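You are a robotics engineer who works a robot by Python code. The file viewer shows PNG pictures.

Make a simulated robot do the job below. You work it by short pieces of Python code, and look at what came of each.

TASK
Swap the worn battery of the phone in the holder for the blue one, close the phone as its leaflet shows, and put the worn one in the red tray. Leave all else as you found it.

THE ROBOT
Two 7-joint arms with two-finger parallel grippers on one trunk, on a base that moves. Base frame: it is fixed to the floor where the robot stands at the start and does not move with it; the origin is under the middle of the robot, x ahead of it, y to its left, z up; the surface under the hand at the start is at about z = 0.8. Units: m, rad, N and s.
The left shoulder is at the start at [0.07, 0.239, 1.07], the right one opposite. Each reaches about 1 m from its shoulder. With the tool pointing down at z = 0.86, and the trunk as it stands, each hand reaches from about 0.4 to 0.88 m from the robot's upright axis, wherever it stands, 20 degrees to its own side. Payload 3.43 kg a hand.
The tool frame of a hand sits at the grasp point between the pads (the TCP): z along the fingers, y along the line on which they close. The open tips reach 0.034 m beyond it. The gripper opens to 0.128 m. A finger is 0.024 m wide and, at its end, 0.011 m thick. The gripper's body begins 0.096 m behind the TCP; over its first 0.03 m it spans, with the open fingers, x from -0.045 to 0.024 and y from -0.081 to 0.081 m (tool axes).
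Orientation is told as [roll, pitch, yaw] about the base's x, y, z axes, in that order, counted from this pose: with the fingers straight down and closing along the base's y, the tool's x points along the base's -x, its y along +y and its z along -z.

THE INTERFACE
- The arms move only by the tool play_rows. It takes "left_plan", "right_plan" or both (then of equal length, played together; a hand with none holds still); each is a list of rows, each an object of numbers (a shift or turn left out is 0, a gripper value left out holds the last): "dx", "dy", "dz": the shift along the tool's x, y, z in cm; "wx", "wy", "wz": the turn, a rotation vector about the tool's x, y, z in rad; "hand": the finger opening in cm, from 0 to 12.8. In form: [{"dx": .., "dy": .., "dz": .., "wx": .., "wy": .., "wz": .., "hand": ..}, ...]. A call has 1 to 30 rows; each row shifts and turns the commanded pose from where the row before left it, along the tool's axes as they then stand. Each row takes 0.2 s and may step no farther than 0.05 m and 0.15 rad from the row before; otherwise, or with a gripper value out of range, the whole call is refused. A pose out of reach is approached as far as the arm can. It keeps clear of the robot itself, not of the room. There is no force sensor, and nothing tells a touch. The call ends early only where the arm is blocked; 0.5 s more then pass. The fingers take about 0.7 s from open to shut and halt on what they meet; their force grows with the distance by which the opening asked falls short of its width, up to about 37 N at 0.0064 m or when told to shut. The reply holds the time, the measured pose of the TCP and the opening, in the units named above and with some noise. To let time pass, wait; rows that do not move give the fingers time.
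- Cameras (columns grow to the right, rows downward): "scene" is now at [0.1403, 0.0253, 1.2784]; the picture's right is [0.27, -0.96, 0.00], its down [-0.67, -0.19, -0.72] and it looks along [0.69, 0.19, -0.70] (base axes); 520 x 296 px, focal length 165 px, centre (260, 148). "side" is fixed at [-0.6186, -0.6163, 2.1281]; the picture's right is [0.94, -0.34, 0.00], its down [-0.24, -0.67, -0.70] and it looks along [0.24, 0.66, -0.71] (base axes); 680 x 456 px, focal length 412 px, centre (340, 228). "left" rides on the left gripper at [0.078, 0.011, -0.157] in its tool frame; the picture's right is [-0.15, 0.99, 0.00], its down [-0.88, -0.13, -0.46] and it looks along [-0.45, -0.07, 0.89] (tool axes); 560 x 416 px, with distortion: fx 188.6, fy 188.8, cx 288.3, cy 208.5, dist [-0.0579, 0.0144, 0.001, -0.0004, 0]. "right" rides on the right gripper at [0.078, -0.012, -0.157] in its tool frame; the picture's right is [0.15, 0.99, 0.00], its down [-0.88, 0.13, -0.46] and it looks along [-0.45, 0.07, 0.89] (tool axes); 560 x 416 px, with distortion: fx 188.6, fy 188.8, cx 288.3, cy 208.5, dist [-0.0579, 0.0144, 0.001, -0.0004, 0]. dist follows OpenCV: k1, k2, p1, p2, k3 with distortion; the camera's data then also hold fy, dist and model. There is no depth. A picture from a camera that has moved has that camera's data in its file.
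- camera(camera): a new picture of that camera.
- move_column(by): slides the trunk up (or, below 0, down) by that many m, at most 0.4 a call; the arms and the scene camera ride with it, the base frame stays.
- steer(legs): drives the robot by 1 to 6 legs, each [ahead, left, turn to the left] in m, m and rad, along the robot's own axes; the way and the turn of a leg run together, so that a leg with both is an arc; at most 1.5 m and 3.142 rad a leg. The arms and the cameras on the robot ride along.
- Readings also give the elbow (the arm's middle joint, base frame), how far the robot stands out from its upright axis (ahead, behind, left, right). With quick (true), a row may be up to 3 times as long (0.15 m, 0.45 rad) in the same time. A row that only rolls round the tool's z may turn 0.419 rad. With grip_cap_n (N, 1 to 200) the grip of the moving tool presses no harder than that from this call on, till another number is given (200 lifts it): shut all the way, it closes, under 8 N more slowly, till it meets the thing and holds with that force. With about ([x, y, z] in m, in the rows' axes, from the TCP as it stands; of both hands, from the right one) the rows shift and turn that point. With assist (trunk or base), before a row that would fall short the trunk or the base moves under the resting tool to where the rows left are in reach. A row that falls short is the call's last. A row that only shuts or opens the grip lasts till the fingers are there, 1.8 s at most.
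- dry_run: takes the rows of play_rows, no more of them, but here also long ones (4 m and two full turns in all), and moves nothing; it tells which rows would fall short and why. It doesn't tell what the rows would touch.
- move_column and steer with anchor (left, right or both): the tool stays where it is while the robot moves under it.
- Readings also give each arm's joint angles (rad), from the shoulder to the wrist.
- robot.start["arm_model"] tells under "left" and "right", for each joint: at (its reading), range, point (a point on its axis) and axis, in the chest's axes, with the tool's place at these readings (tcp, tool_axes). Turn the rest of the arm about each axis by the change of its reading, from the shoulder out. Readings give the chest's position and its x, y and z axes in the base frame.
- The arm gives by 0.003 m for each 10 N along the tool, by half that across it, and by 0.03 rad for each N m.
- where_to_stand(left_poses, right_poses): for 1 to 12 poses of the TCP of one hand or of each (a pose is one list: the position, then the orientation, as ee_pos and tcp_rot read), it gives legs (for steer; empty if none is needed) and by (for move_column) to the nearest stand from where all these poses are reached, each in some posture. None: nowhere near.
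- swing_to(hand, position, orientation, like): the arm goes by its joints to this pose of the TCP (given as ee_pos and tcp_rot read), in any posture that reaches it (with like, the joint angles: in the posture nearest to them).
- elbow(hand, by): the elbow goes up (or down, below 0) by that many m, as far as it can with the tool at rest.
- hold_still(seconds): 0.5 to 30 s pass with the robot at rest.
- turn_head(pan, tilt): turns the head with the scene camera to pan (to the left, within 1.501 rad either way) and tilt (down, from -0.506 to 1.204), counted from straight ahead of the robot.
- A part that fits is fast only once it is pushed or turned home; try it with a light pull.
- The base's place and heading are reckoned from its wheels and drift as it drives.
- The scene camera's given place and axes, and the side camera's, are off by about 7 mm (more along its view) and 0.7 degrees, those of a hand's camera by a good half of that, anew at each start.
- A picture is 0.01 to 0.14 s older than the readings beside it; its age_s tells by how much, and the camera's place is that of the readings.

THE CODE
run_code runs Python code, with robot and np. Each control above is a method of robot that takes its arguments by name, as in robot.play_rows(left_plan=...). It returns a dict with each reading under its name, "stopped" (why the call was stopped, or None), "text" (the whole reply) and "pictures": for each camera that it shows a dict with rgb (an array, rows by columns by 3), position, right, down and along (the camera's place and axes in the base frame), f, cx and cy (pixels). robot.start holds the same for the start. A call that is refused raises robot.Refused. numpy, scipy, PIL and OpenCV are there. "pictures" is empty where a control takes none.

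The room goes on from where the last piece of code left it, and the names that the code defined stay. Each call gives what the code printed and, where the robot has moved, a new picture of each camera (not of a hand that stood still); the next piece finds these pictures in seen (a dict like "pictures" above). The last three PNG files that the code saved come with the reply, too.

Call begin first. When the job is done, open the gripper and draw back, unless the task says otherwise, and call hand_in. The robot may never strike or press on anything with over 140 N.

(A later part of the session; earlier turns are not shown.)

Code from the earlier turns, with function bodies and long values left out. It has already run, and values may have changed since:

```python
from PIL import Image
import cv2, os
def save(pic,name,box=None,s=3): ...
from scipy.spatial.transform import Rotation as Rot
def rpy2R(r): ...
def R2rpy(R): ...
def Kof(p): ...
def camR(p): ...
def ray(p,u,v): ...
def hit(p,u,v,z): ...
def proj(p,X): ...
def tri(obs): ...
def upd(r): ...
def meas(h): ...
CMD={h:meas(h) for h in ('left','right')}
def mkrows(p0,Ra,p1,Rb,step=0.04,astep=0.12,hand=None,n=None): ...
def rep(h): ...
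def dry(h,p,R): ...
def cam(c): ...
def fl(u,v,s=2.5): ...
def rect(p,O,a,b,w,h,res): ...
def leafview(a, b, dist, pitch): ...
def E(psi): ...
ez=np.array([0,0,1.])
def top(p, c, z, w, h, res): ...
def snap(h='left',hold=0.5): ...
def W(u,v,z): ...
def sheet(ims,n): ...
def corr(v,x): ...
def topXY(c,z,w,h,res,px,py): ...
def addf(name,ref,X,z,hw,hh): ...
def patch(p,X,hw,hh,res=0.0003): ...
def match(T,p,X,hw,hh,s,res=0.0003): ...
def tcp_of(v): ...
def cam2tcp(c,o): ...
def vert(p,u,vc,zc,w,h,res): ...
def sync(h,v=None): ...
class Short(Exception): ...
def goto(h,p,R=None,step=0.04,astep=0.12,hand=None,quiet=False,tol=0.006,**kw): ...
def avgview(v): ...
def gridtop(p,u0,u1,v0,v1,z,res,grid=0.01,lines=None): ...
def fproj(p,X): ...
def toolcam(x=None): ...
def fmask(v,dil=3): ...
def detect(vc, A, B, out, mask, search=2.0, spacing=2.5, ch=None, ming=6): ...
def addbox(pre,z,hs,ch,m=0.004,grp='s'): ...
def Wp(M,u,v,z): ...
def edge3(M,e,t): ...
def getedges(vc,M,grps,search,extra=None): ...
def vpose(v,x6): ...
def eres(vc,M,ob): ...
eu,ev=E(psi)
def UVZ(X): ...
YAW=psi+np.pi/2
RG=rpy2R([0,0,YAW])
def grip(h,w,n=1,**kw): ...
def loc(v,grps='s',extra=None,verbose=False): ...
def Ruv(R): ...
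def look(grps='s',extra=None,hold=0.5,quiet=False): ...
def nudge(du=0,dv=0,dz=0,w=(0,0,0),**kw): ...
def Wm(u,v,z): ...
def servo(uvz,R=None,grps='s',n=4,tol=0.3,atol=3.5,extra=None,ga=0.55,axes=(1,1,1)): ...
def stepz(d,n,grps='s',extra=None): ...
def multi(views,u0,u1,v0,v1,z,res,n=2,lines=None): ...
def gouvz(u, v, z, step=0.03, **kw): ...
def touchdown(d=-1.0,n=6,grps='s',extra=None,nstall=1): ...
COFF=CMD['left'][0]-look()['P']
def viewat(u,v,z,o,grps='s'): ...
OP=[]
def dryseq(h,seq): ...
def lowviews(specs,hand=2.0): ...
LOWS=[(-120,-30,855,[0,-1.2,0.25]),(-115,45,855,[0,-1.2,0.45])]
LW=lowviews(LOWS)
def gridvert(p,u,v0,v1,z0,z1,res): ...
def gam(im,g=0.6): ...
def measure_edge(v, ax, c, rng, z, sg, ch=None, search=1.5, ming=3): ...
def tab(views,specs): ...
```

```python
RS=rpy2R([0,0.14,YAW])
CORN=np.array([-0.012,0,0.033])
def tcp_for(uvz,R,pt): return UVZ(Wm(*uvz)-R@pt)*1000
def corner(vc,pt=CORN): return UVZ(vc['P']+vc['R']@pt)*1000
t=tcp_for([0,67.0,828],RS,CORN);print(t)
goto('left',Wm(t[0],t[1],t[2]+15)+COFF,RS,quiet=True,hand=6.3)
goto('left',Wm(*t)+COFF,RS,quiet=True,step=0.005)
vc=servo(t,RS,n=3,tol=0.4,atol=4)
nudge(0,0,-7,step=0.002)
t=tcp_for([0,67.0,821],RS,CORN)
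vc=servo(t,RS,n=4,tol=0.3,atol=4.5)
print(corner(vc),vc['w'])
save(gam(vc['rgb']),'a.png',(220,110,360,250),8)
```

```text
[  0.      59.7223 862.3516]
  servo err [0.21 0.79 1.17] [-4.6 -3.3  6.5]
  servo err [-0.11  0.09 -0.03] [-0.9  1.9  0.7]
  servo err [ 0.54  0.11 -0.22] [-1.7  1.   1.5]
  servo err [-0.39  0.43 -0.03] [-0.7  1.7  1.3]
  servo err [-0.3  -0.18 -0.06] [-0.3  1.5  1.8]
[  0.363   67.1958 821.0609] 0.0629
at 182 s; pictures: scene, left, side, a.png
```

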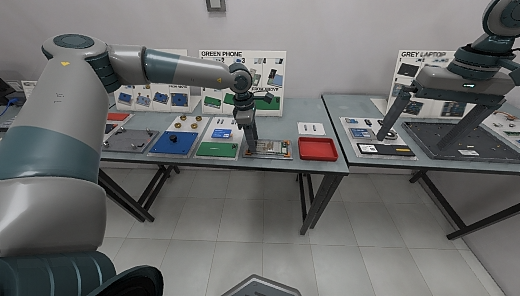

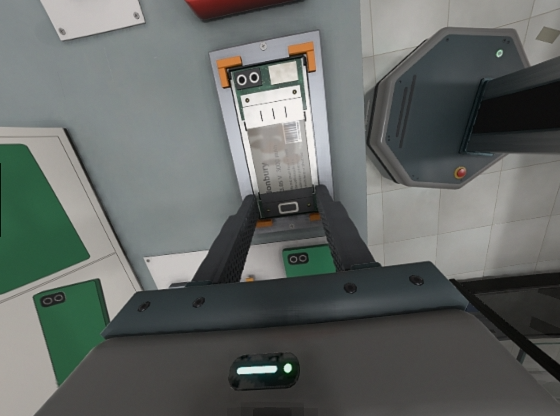

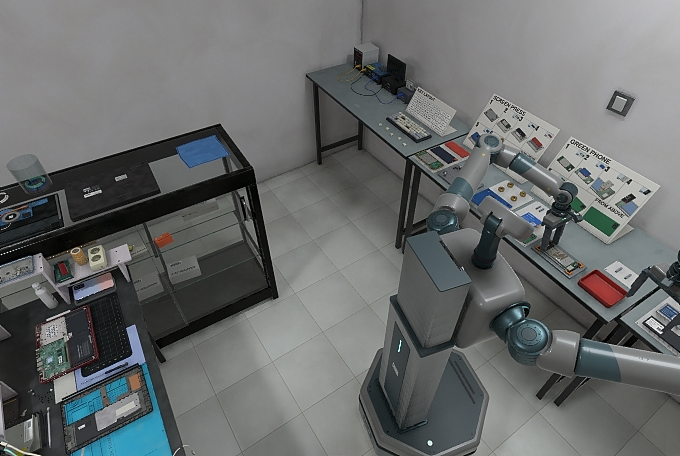

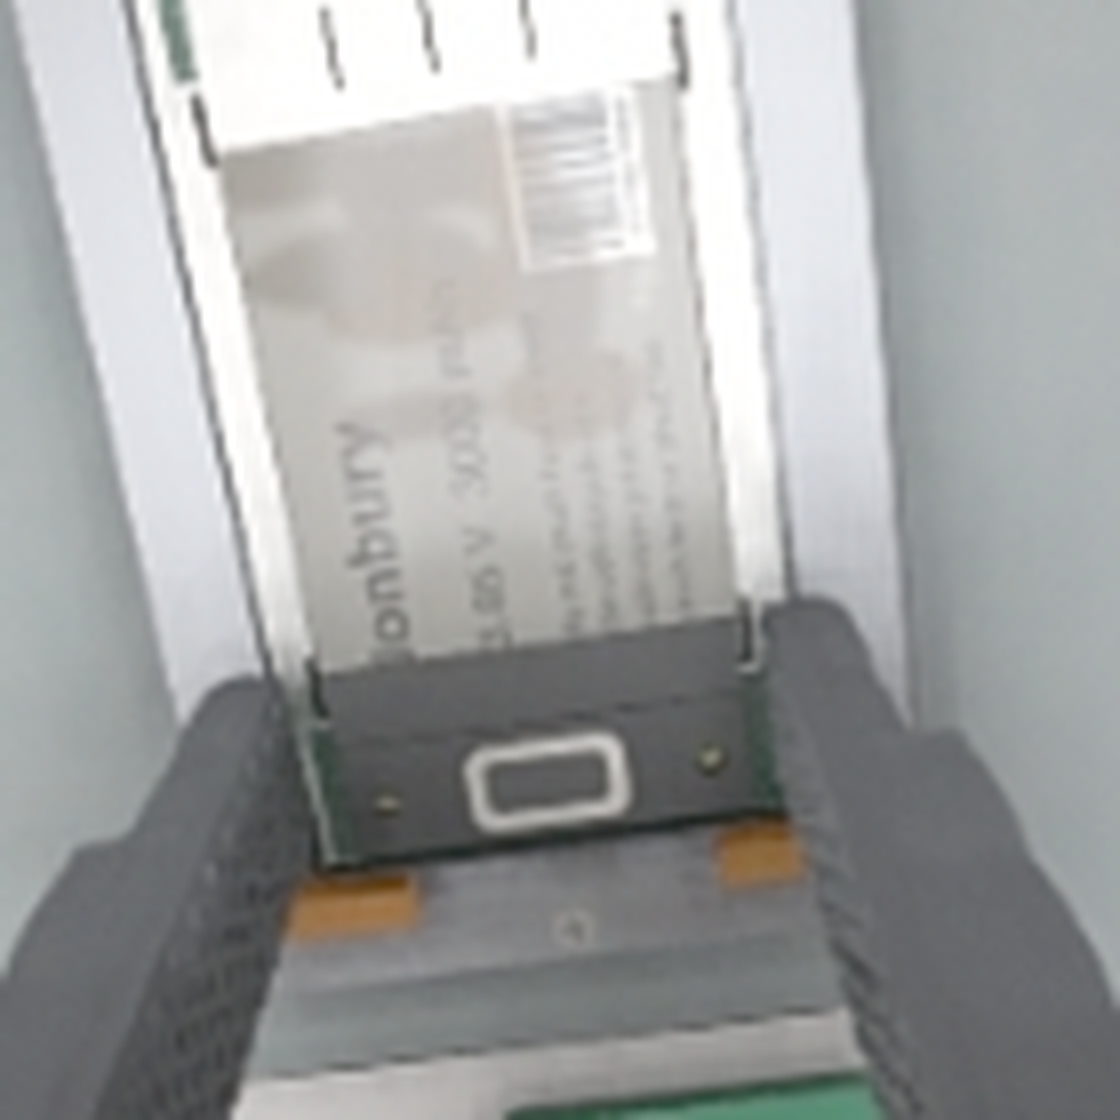

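```python
def descend(uvz,R,pt,dz=1.0,n=10,ztol=0.25,grps='s',g=0.6,maxd=None):
    vc=look(grps,quiet=True);d0=vc['P'][2]*1000-CMD['left'][0][2]*1000
    for i in range(n):
        c=corner(vc,pt);e=np.array(uvz)-c
        if e[2]>-ztol: break
        nudge(g*e[0]*(abs(e[0])>0.2),g*e[1]*(abs(e[1])>0.2),max(-dz,min(e[2],-0.4)))
        vc=look(grps,quiet=True);d=vc['P'][2]*1000-CMD['left'][0][2]*1000-d0
        w=Rot.from_matrix(vc['R']@R.T).as_rotvec()*1000
        print(' pt',corner(vc,pt).round(2),'rot',np.array([w@eu,w@ev,w[2]]).round(1),'lag %.2f'%d,'w',vc['w'])
        if d>(maxd or 1.8): print(' contact');break
    return vc
vc=descend([0,67.0,816.4],RS,CORN)
```

```text
pt [  0.18  66.85 820.35] rot [ 2.5 -2.2 -1.3] lag 0.25 w 0.0629
 pt [  0.05  66.48 819.42] rot [ 2.4 -1.7 -1.3] lag 0.33 w 0.0629
 pt [ -0.12  67.07 818.22] rot [ 1.1 -1.7 -1.6] lag 0.13 w 0.0629
 pt [ -0.28  66.8  817.52] rot [ 1.7 -1.3 -1.5] lag 0.43 w 0.0629
 pt [ -0.43  67.42 816.19] rot [ 0.7 -1.8 -1.8] lag 0.11 w 0.0629
at 187 s; pictures: scene, left, side
```

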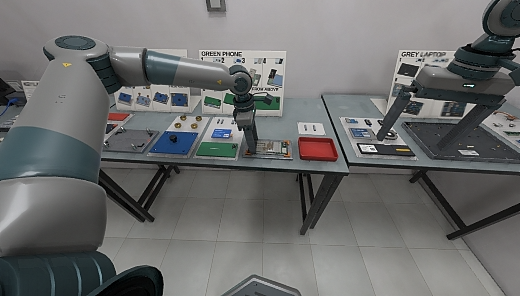

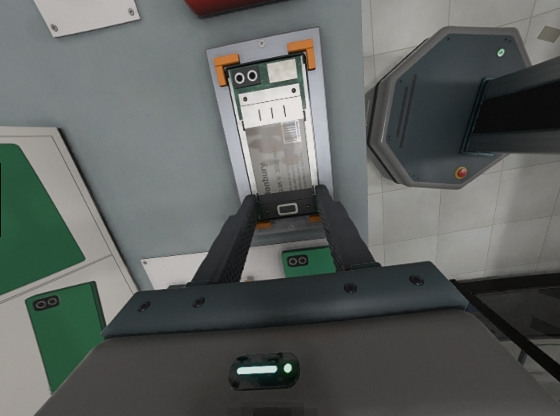

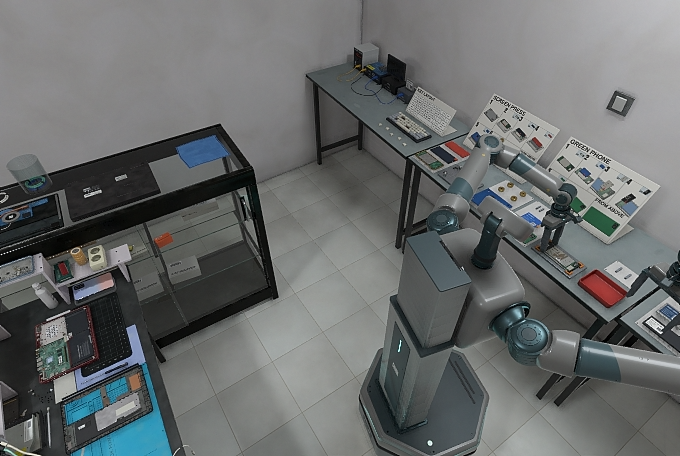

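```python
S0=look()
grip('left',0.0,grip_cap_n=18)
S1=look();print(corner(S1))
vc=stepz(1.3,4)
S2=vc
def crop(v,box,s): return cv2.resize(gam(v['rgb'])[box[1]:box[3],box[0]:box[2]],None,fx=s,fy=s,interpolation=cv2.INTER_CUBIC)
Image.fromarray(sheet([crop(v,(235,160,345,240),6) for v in(S0,S1,S2)],2)).save('a.png')
```

```text
loc n 53 med 0.05 dx [ 0.1 -0.3  0.4 -0.6  0.   0.5] sd [0.13 0.1  0.18 0.7  0.66 0.67]
 TCP uvz [ -0.47  60.13 850.56] rot [-139.3   -1.7   -1.9] | cmd [  0.66  60.21 848.08] [-142.5   -2.     3.4] w 0.0629
 loc n 50 med 0.06 dx [ 0.  -0.4  0.3 -0.6  0.   0.4] sd [0.13 0.11 0.19 0.69 0.68 0.67]
 TCP uvz [ -0.17  59.96 850.3 ] rot [-138.6   -1.7   -0.7] | cmd [  0.66  60.21 848.08] [-142.5   -2.     3.4] w 0.0576
[ -0.1029  67.2818 815.963 ]
cmd 849.38 z 850.48 d 1.10 [ -0.17  59.99 850.48] [-137.9   -0.8   -0.7] 850.2 0.0576 [1.874, 0.717, -1.957, 1.847, -1.358, 1.203, -0.323]
cmd 850.68 z 853.02 d 2.34 [ -0.23  59.4  853.02] [-139.5   -1.3   -1.5] 853.3 0.0576 [1.876, 0.717, -1.955, 1.845, -1.354, 1.206, -0.325]
cmd 851.98 z 853.81 d 1.83 [ -0.43  60.18 853.81] [-138.3   -1.3    0.1] 854.4 0.0576 [1.878, 0.719, -1.953, 1.847, -1.353, 1.208, -0.325]
cmd 853.28 z 854.95 d 1.66 [ -0.35  59.83 854.95] [-138.3   -0.9   -1. ] 855.0 0.0576 [1.878, 0.717, -1.953, 1.847, -1.351, 1.21, -0.325]
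at 193 s; pictures: scene, left, side, a.png
```

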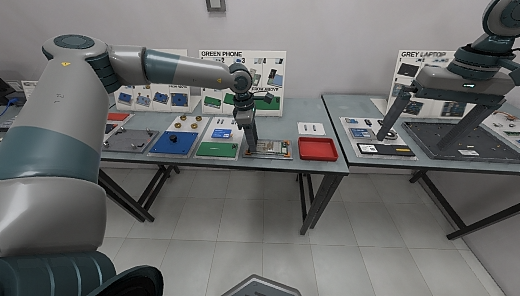

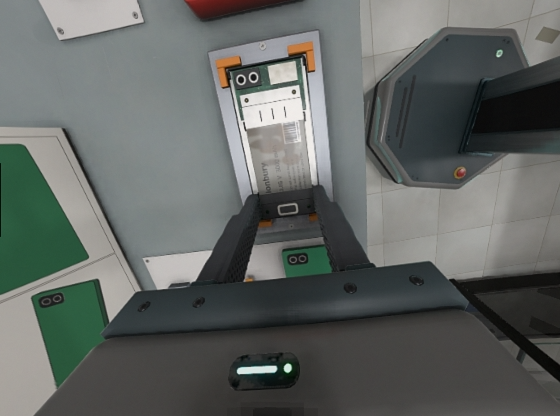

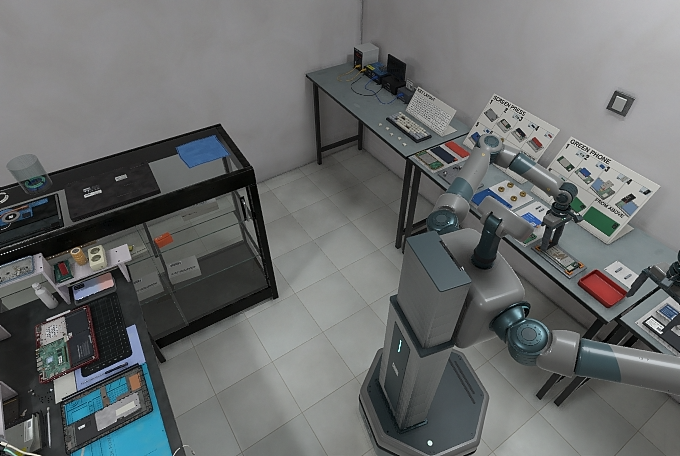

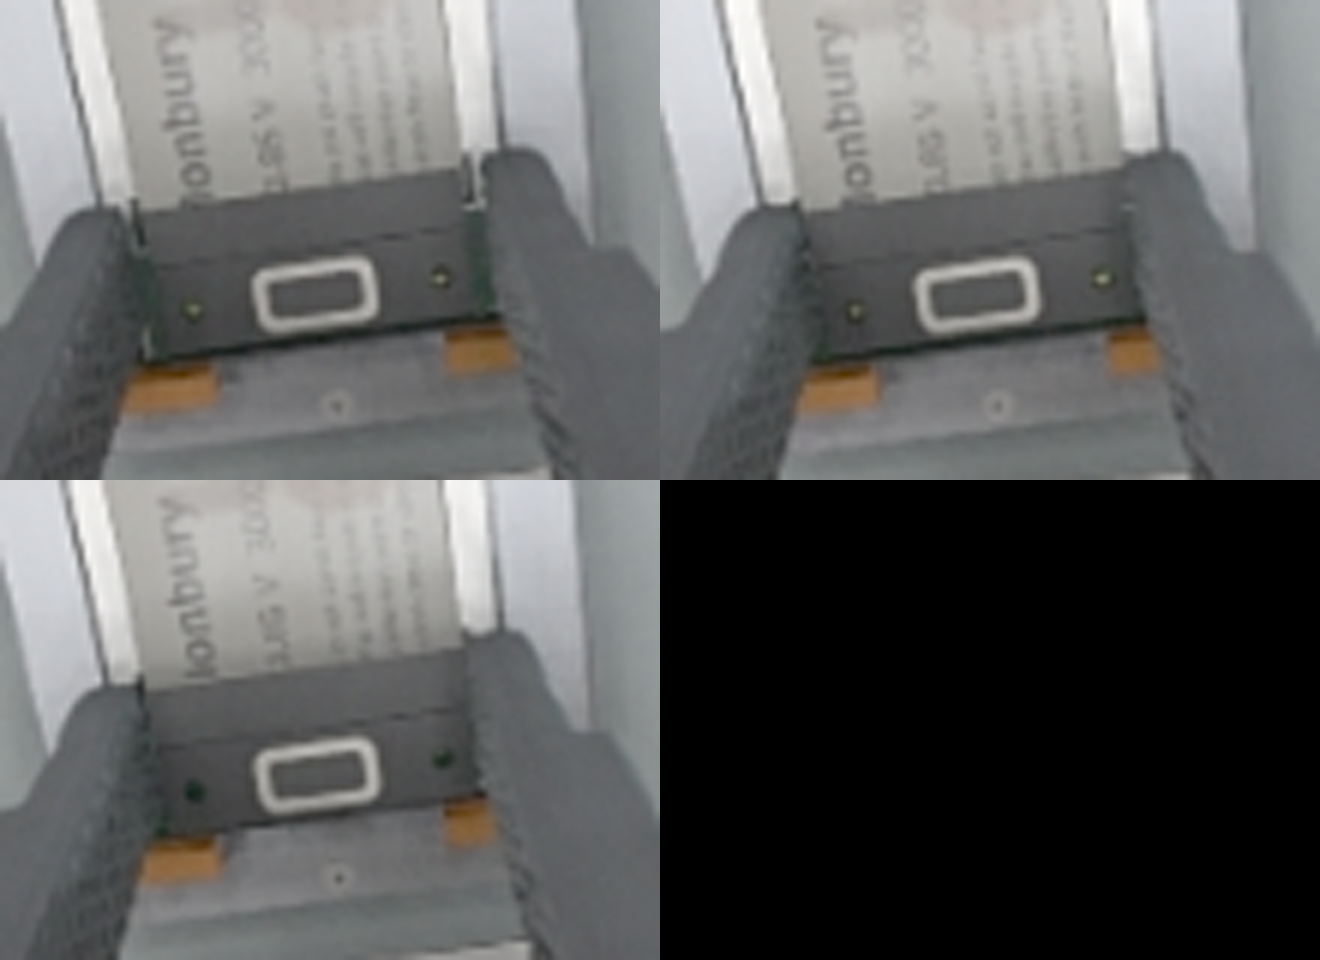

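```python
nudge(0,0,10,step=0.003)
nudge(0,0,25,step=0.01)
S3=look();COFF=CMD['left'][0]-S3['P']
SP1=UVZ(S1['P'])*1000;SR1=S1['R']
t=SP1+[175,115,-7]
gouvz(t[0],t[1],885,step=0.02)
gouvz(t[0],t[1],t[2]+14,step=0.008)
vc=servo(t+[0,0,8],SR1,n=3,tol=0.5,atol=5)
S4=look()
Image.fromarray(sheet([crop(v,(215,140,365,260),5) for v in(S3,S4)],2)).save('a.png')
```

```text
loc n 56 med 0.05 dx [-0.2 -0.3 -0.6 -0.4  0.5  0.3] sd [0.16 0.14 0.23 0.68 0.71 0.65]
 TCP uvz [ -0.23  59.41 890.78] rot [-137.8    0.1   -0.1] | cmd [  0.66  60.21 888.28] [-142.5   -2.     3.4] w 0.0576
  servo err [-0.89  0.59 -4.44] [ 0.5 -1.7  0.1]
  servo err [-0.26  0.18 -1.26] [ 0.7 -1.4 -0.2]
  servo err [-0.3   0.46 -0.14] [ 0.4 -0.7  0.1]
 loc n 109 med 0.09 dx [ 0.  -1.  -0.2 -0.8 -0.4 -0.3] sd [0.12 0.1  0.17 0.69 0.72 0.54]
 TCP uvz [175.13 174.51 851.48] rot [-138.9   -0.9   -0.8] | cmd [174.75 176.41 849.96] [-142.5   -2.     3.4] w 0.0576
at 203 s; pictures: scene, left, side, a.png
```

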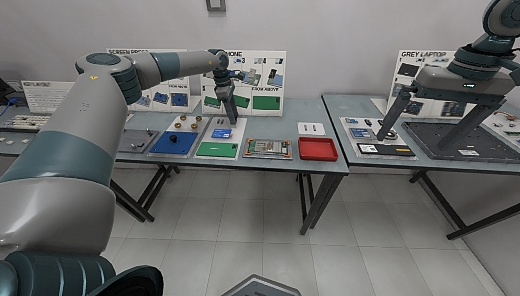

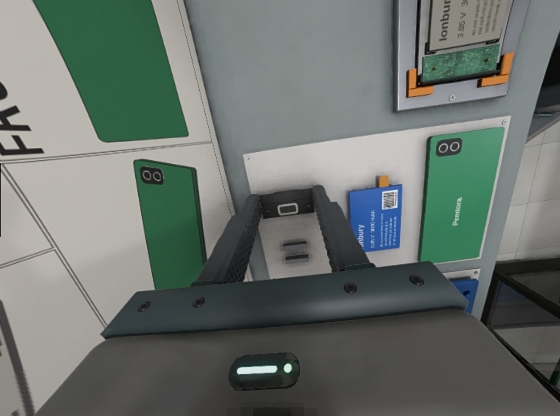

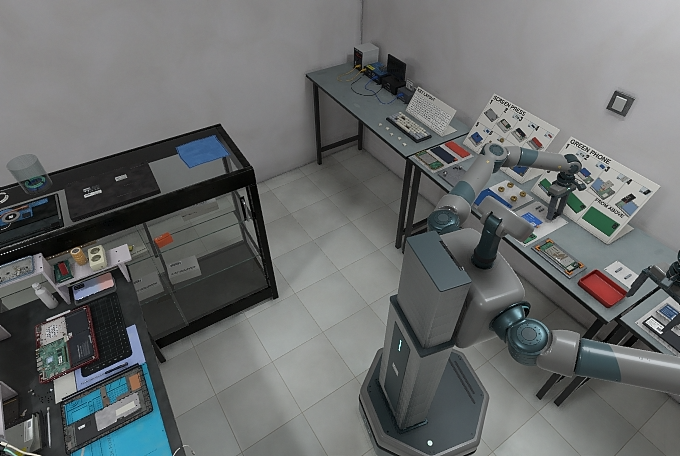

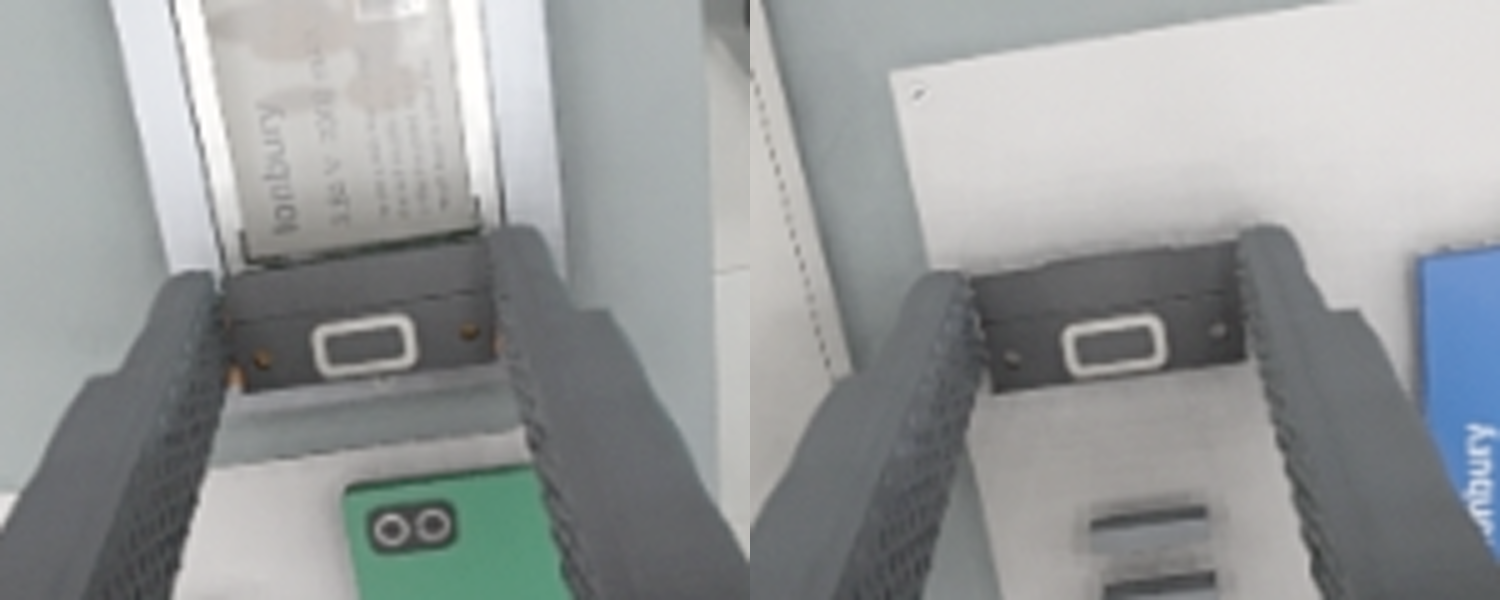

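```python
Z3=np.zeros(3)
nudge(0,0,-4,step=0.002)
vc=descend(t+[0,0,-1.0],SR1,Z3,dz=1.0,maxd=1.3,n=8)
```

```text
pt [175.23 175.15 846.62] rot [-0.6  0.5 -1. ] lag -0.43 w 0.0576
 pt [174.33 175.04 845.56] rot [-0.5  0.1 -0.4] lag -0.49 w 0.0576
 pt [175.29 175.66 844.51] rot [-0.9  1.1 -0.9] lag -0.54 w 0.0576
 pt [174.63 175.33 844.41] rot [-0.6  1.9 -0.2] lag 0.36 w 0.0576
 pt [174.66 175.28 844.37] rot [ 0.3  1.7 -0.2] lag 1.32 w 0.0576
 contact
at 210 s; pictures: scene, left, side
```

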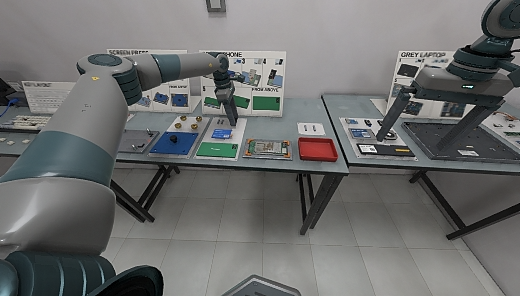

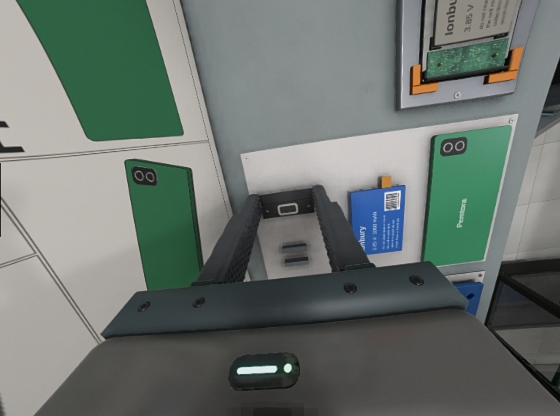

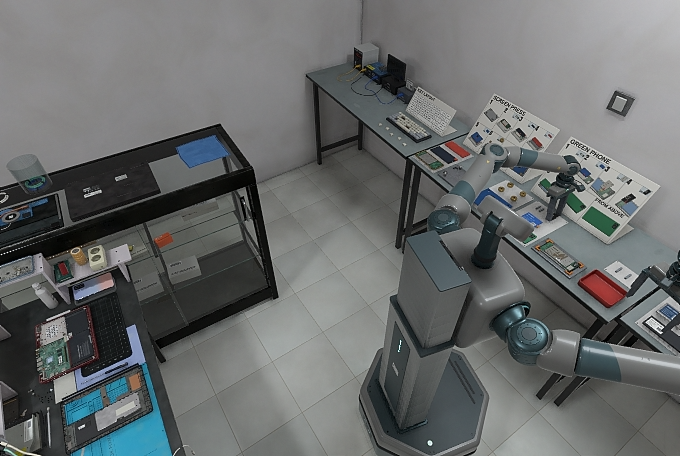

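```python
nudge(0,0,1.2)
S5=look()
grip('left',0.065)
S6=look()
nudge(0,0,10,step=0.003)
S7=look()
Image.fromarray(sheet([crop(v,(235,160,345,240),6) for v in(S1,S5,S6,S7)],2)).save('a.png')
```

```text
loc n 109 med 0.07 dx [-0.2 -1.  -0.3 -0.9 -0.5 -0.2] sd [0.12 0.09 0.16 0.69 0.73 0.53]
 TCP uvz [174.89 174.84 844.31] rot [-138.     0.8   -0.6] | cmd [175.04 175.77 842.16] [-142.5   -2.     3.4] w 0.0576
 loc n 111 med 0.08 dx [ 0.1  0.5 -0.3 -0.6 -0.6 -1. ] sd [0.12 0.1  0.17 0.69 0.73 0.53]
 TCP uvz [175.23 174.44 843.8 ] rot [-138.     2.3   -1. ] | cmd [175.04 175.77 842.16] [-142.5   -2.     3.4] w 0.0648
 loc n 113 med 0.09 dx [ 1.2 -0.6  0.4 -0.7 -0.5 -0.3] sd [0.13 0.1  0.17 0.7  0.73 0.53]
 TCP uvz [174.92 174.84 853.84] rot [-138.2    2.4   -0.5] | cmd [175.04 175.77 852.16] [-142.5   -2.     3.4] w 0.0643
at 214 s; pictures: scene, left, side, a.png
```

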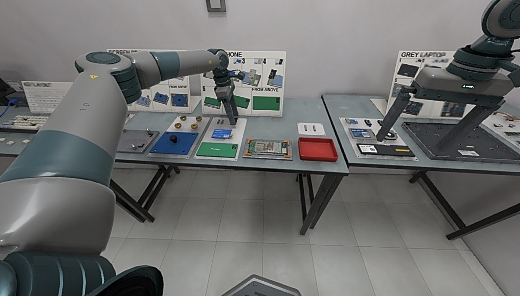

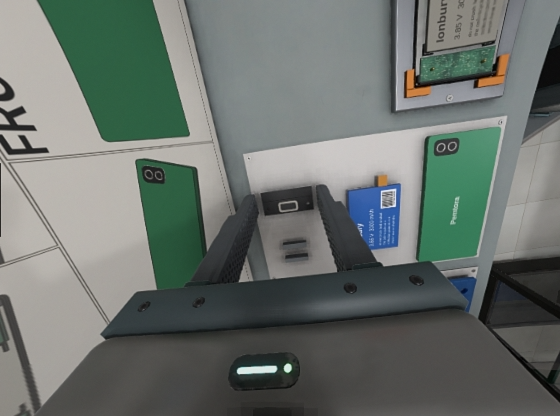

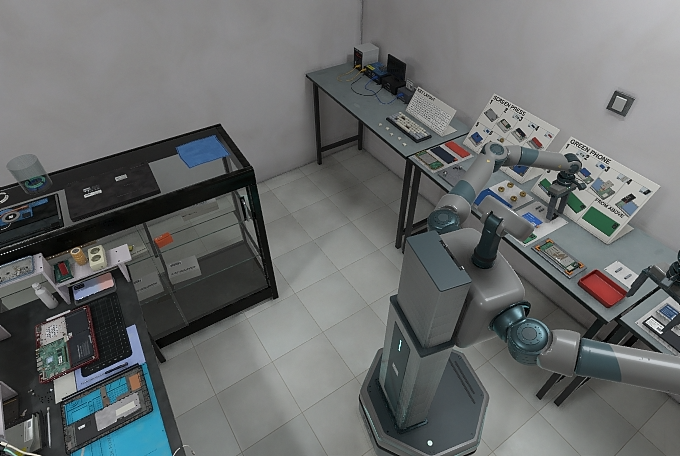

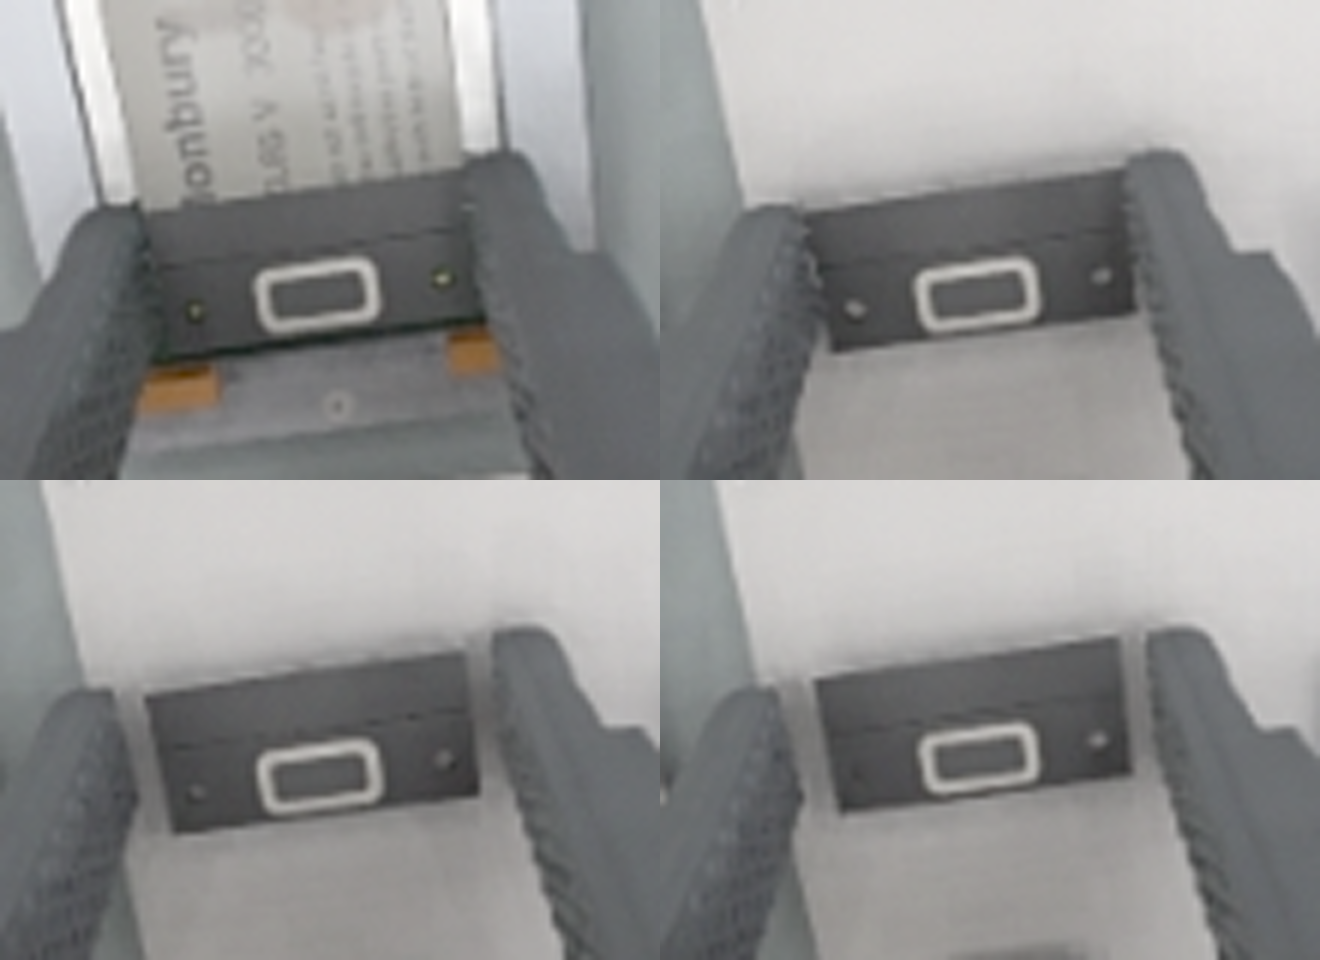

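```python
TIP=np.array([0,0,0.033])
nudge(0,0,35,step=0.015)
COFF=S7['P']*0+(CMD['left'][0]-look(quiet=True)['P'])
goto('left',Wm(0,-43.5,885)+COFF,RG,quiet=True,hand=6.3,step=0.03)
goto('left',Wm(0,-43.5,861)+COFF,RG,quiet=True,step=0.008)
vc=servo([0,-43.5,860],RG,n=3,tol=0.4,atol=4)
nudge(0,0,-6,step=0.002)
vc=servo([0,-43.5,854],RG,n=3,tol=0.35,atol=4.5)
vc=descend([0,-43.5,816.5],RG,TIP)
H0=look()
save(gam(H0['rgb'],0.8),'a.png',(220,130,360,250),8)
```

```text
servo err [ 0.85 -0.51 -0.74] [-7.6  0.   3.4]
  servo err [ 0.13 -0.84  0.1 ] [-0.5  0.2  2.7]
  servo err [ 0.21 -0.05  0.05] [-0.3  0.6  3. ]
  servo err [ 0.74 -0.36 -0.37] [-0.6 -1.1  3. ]
  servo err [-0.18  0.41 -0.06] [-0.2 -1.6 -5.9]
  servo err [ 0.13 -0.68  0.62] [-2.2 -2.9  2.8]
  servo err [-0.75 -0.04 -0.28] [-0.8 -2.7  3.1]
 pt [  0.32 -43.26 820.56] rot [ 1.1  3.3 -3.2] lag 0.29 w 0.0622
 pt [  0.06 -43.61 819.64] rot [ 2.   3.3 -2.9] lag 0.36 w 0.0622
 pt [ -0.29 -43.53 818.55] rot [ 1.7  2.7 -2.4] lag 0.27 w 0.0622
 pt [ -0.43 -43.44 817.24] rot [ 1.4  2.2 -1.8] lag -0.04 w 0.0622
 pt [  0.4  -44.1  816.88] rot [ 2.1  3.7 -2.4] lag 0.34 w 0.0623
 pt [  0.42 -44.13 816.89] rot [ 2.1  3.7 -2.4] lag 0.75 w 0.0623
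 pt [  0.15 -43.55 816.5 ] rot [-0.3  1.2 -3. ] lag 0.76 w 0.0629
 loc n 75 med 0.07 dx [-0.6  0.4 -0.8  0.5  0.9 -0.4] sd [0.12 0.14 0.2  0.76 0.71 0.71]
 TCP uvz [  0.18 -43.54 849.49] rot [-0.2  1.1 -3. ] | cmd [  0.52 -42.78 847.83] [-5.4 -1.6  3.2] w 0.0629
at 235 s; pictures: scene, left, side, a.png
```

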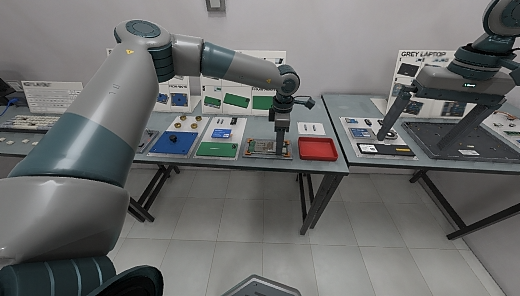

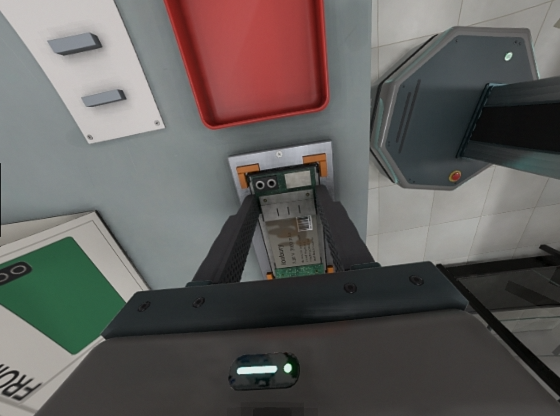

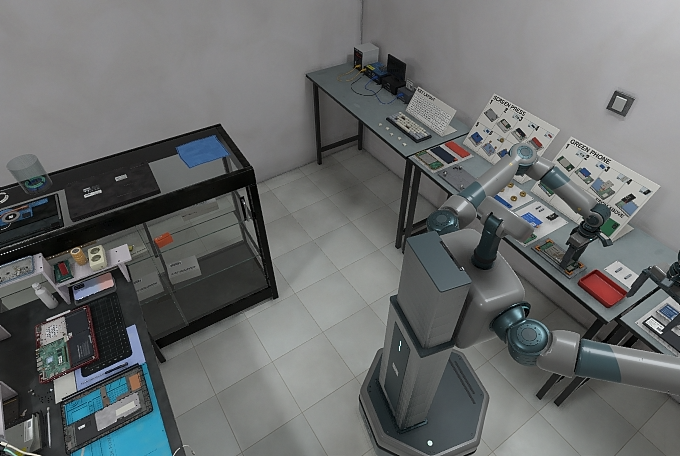

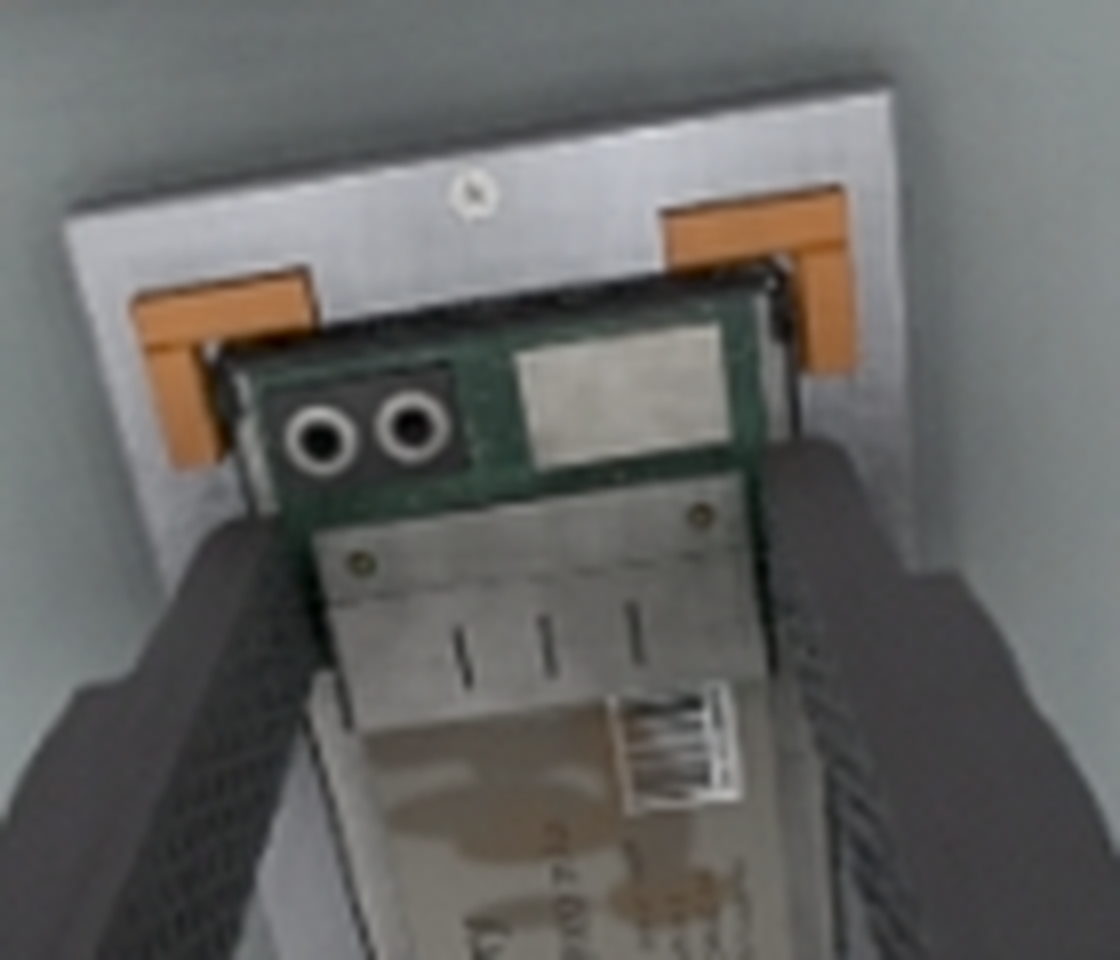

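```python
nudge(0,0,0.4)
grip('left',0.0,grip_cap_n=18)
H1=look()
vc=stepz(1.3,4)
H2=vc
Image.fromarray(sheet([crop(v,(235,160,345,240),6) for v in(H0,H1,H2)],2)).save('a.png')
```

```text
loc n 75 med 0.04 dx [ 0.7  0.1  0.6 -0.2 -0.7  0.2] sd [0.12 0.14 0.2  0.75 0.71 0.71]
 TCP uvz [ -0.11 -43.18 849.64] rot [ 0.8  2.4 -1.2] | cmd [  0.52 -42.78 848.23] [-5.4 -1.6  3.2] w 0.0579
cmd 849.53 z 849.62 d 0.10 [ -0.1  -43.15 849.62] [-0.1  2.6 -1.3] 849.3 0.0579 [1.88, 0.403, -1.979, 1.676, -1.309, 1.269, -0.202]
cmd 850.83 z 852.24 d 1.42 [ -0.32 -43.12 852.24] [ 2.7  3.6 -2.2] 852.4 0.0579 [1.881, 0.403, -1.977, 1.674, -1.304, 1.274, -0.206]
cmd 852.13 z 852.71 d 0.59 [ -0.42 -43.   852.71] [ 1.3  2.8 -2.1] 852.6 0.0579 [1.883, 0.403, -1.976, 1.674, -1.304, 1.274, -0.206]
cmd 853.43 z 854.66 d 1.23 [ -0.07 -43.21 854.66] [ 1.4  3.2 -2.1] 854.8 0.0579 [1.885, 0.403, -1.974, 1.672, -1.302, 1.278, -0.208]
at 240 s; pictures: scene, left, side, a.png
```

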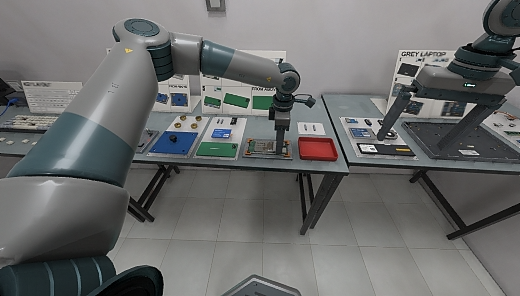

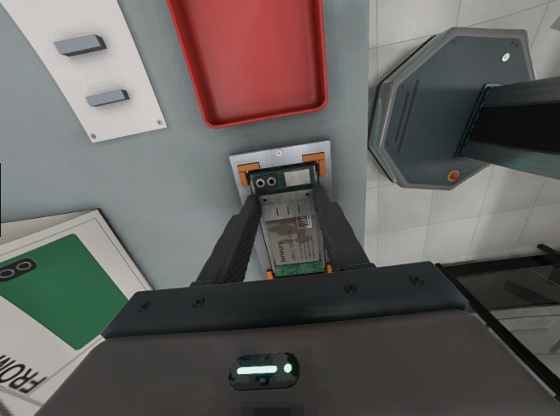

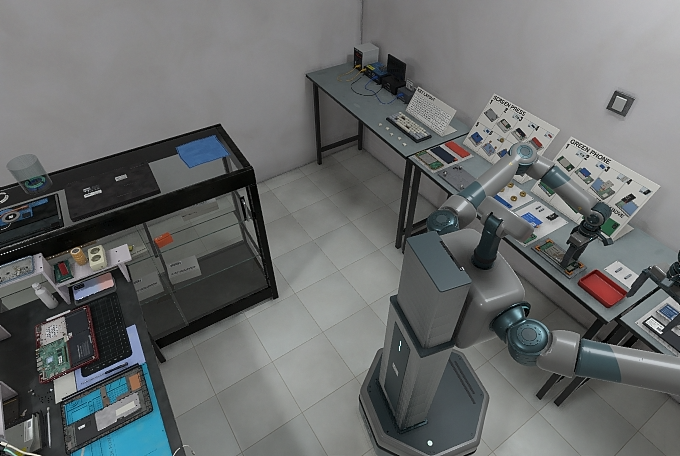

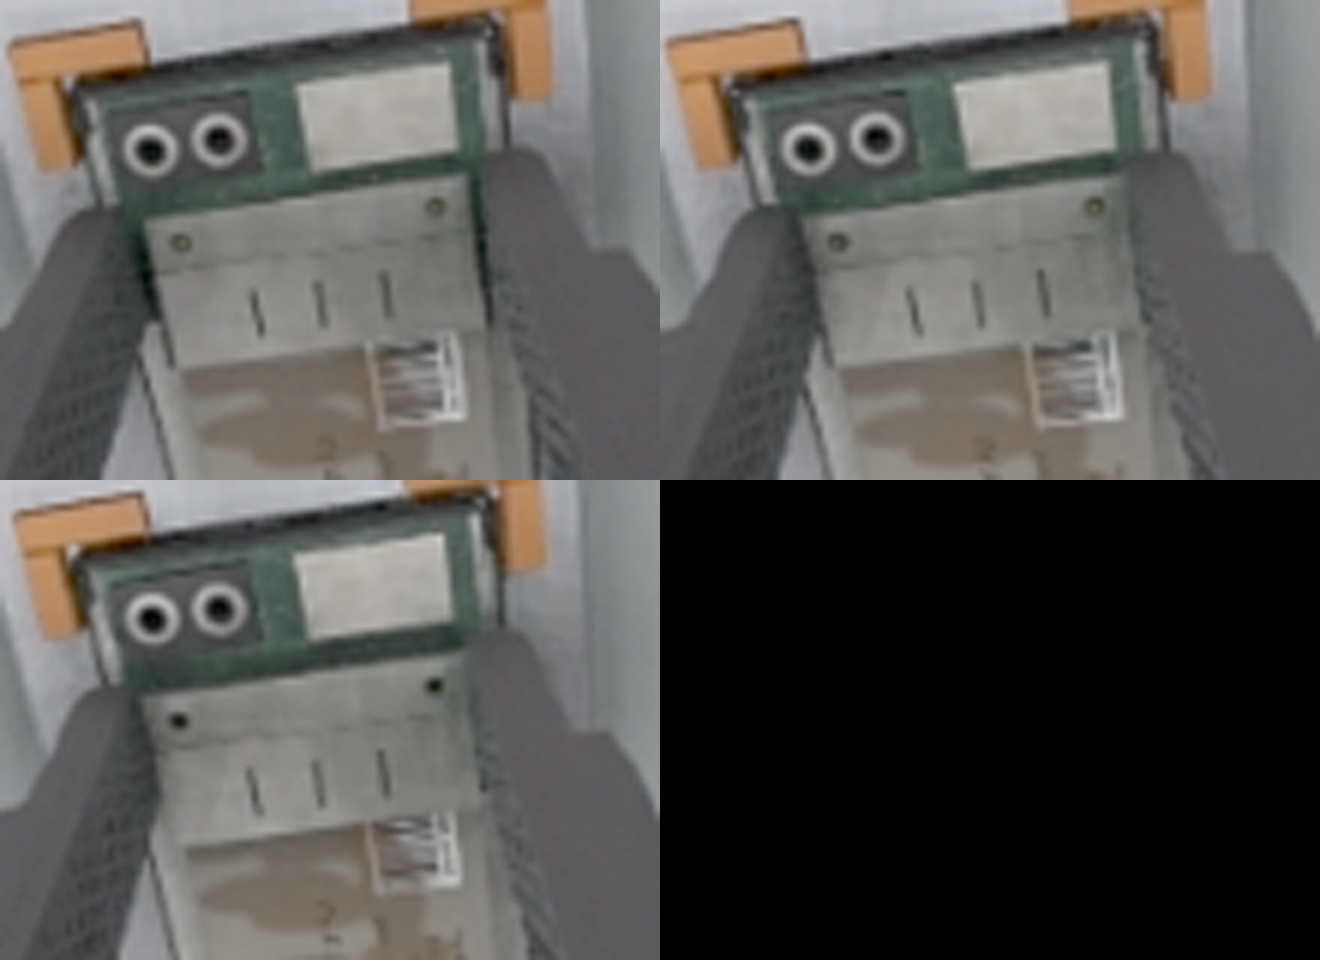

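```python
nudge(0,0,10,step=0.003)
nudge(0,0,25,step=0.01)
H3=look();COFF=CMD['left'][0]-H3['P']
HP1=UVZ(H1['P'])*1000;HR1=H1['R']
t=HP1+[175,282.4,-5.9]
gouvz(t[0],t[1],885,step=0.02)
gouvz(t[0],t[1],t[2]+10,step=0.008)
vc=servo(t+[0,0,8],HR1,n=3,tol=0.5,atol=5)
H4=look()
nudge(0,0,-4,step=0.002)
vc=descend(t+[0,0,-1.5],HR1,Z3,dz=1.0,maxd=1.3,n=8)
Image.fromarray(sheet([crop(v,(215,140,365,260),5) for v in(H4,vc)],2)).save('a.png')
```

```text
loc n 86 med 0.04 dx [-0.2  0.3 -0.3  0.   0.2  0.2] sd [0.14 0.16 0.19 0.72 0.7  0.64]
 TCP uvz [ -0.51 -43.14 889.83] rot [ 1.5  3.6 -1.9] | cmd [  0.52 -42.78 888.43] [-5.4 -1.6  3.2] w 0.0579
  servo err [-1.44  0.19 -3.25] [0.4 7.1 0.9]
  servo err [-0.28  0.65 -0.06] [ 0.1 -2.9  1.1]
  servo err [-0.3   0.71 -0.1 ] [ 0.1 -2.8  1.2]
  servo err [-0.22 -0.17  0.13] [0.1 4.6 1.6]
 loc n 135 med 0.06 dx [-0.1 -1.3  0.1  0.  -0.3  0.2] sd [0.11 0.08 0.13 0.67 0.67 0.44]
 TCP uvz [175.09 239.42 851.6 ] rot [ 0.6 -2.1 -2.8] | cmd [174.2  240.89 849.43] [-5.4 -0.8  3.2] w 0.0579
 pt [174.85 239.03 847.39] rot [-0.3 -4.7 -1.2] lag 0.74 w 0.0579
 pt [175.1  238.83 846.01] rot [ 0.2 -3.9 -1.6] lag 0.36 w 0.0579
 pt [175.09 239.8  844.82] rot [ 0.  -4.3 -1.4] lag 0.17 w 0.0579
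 pt [174.48 239.1  844.04] rot [ 0.2 -5.  -1.5] lag 0.39 w 0.0579
 pt [174.79 239.01 842.9 ] rot [ 0.4 -4.5 -1.7] lag 0.25 w 0.0579
 pt [174.75 238.99 842.91] rot [ 0.4 -4.5 -1.8] lag 0.92 w 0.0579
 pt [174.76 239.29 842.93] rot [-0.2 -4.  -1.5] lag 1.62 w 0.0579
 contact
at 262 s; pictures: scene, left, side, a.png
```

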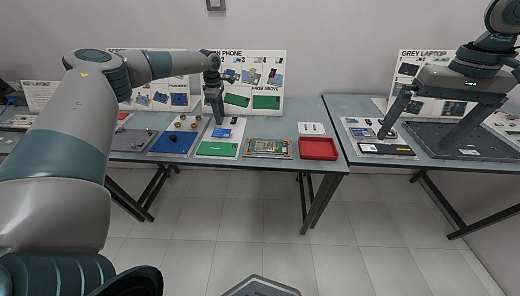

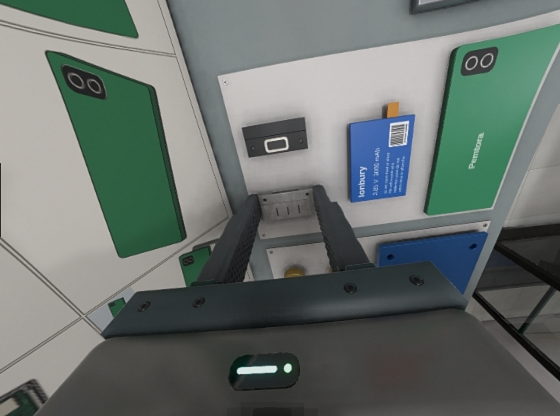

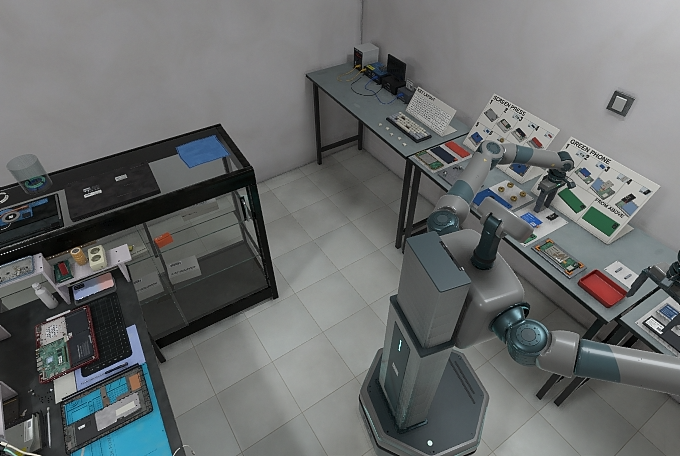

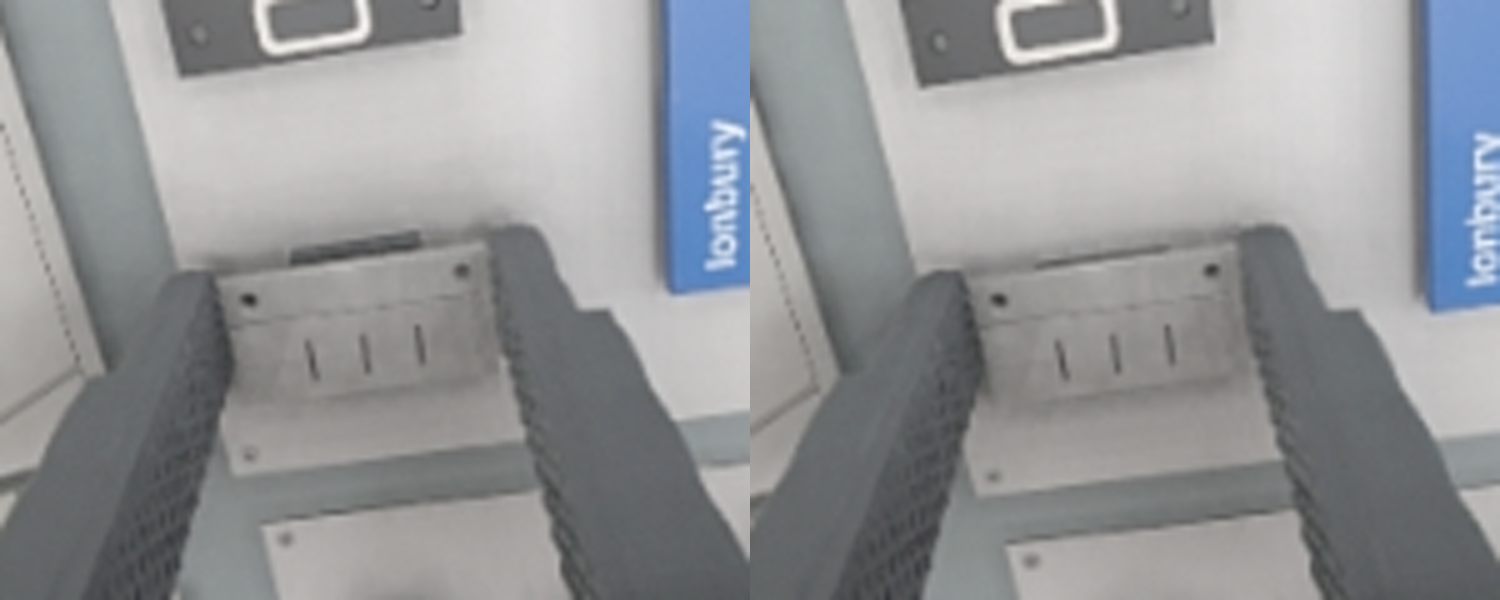

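```python
nudge(0,0,1.0)
H5=look()
grip('left',0.065)
H6=look()
nudge(0,0,10,step=0.003)
H7=look()
Image.fromarray(sheet([crop(v,(235,160,345,240),6) for v in(H1,H5,H6,H7)],2)).save('a.png')
nudge(0,0,35,step=0.015)
COFF=CMD['left'][0]-look(quiet=True)['P']
goto('left',Wm(0,80,888)+COFF,RG,quiet=True,step=0.03)
OB_=[viewat(0,80,866,[0,0,YAW]),viewat(0,12,866,[0,0,YAW])]
Image.fromarray(multi(OB_,-0.05,0.05,-0.09,0.09,0.8177,0.00014,n=1)).save('b.png')
```

```text
loc n 128 med 0.07 dx [-0.7 -0.6  0.2  0.   0.  -0.1] sd [0.11 0.08 0.13 0.69 0.67 0.44]
 TCP uvz [174.75 239.39 842.94] rot [ 0.7 -1.6 -2.6] | cmd [174.4  240.53 840.09] [-5.4 -0.8  3.2] w 0.0579
 loc n 129 med 0.08 dx [ 0.  -0.9  0.  -0.  -0.5 -0.7] sd [0.11 0.08 0.13 0.69 0.66 0.45]
 TCP uvz [174.82 239.79 842.31] rot [ 0.6 -0.4 -2.3] | cmd [174.4  240.53 840.09] [-5.4 -0.8  3.2] w 0.0646
 loc n 136 med 0.06 dx [ 0.6 -0.6 -0.1  0.  -0.8  0. ] sd [0.11 0.08 0.13 0.67 0.68 0.44]
 TCP uvz [175.23 239.72 852.01] rot [ 0.8 -0.4 -2.5] | cmd [174.4  240.53 850.09] [-5.4 -0.8  3.2] w 0.0646
 loc n 76 med 0.05 dx [-0.1 -0.4 -0.1 -0.4  0.2  0.1] sd [0.09 0.1  0.15 0.72 0.74 0.51]
 TCP uvz [  0.15  80.07 865.6 ] rot [ 2.   0.5 -1.8] | cmd [ -0.42  81.12 863.5 ] [0. 0. 0.] w 0.1279
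 loc n 73 med 0.05 dx [ 0.1 -0.3  0.  -0.1  0.   0.2] sd [0.1  0.09 0.16 0.73 0.65 0.63]
 TCP uvz [ -0.44  14.11 865.  ] rot [ 2.6 -0.2 -2. ] | cmd [ -0.42  13.12 863.5 ] [0. 0. 0.] w 0.1279
at 273 s; pictures: scene, left, side, a.png, b.png
```

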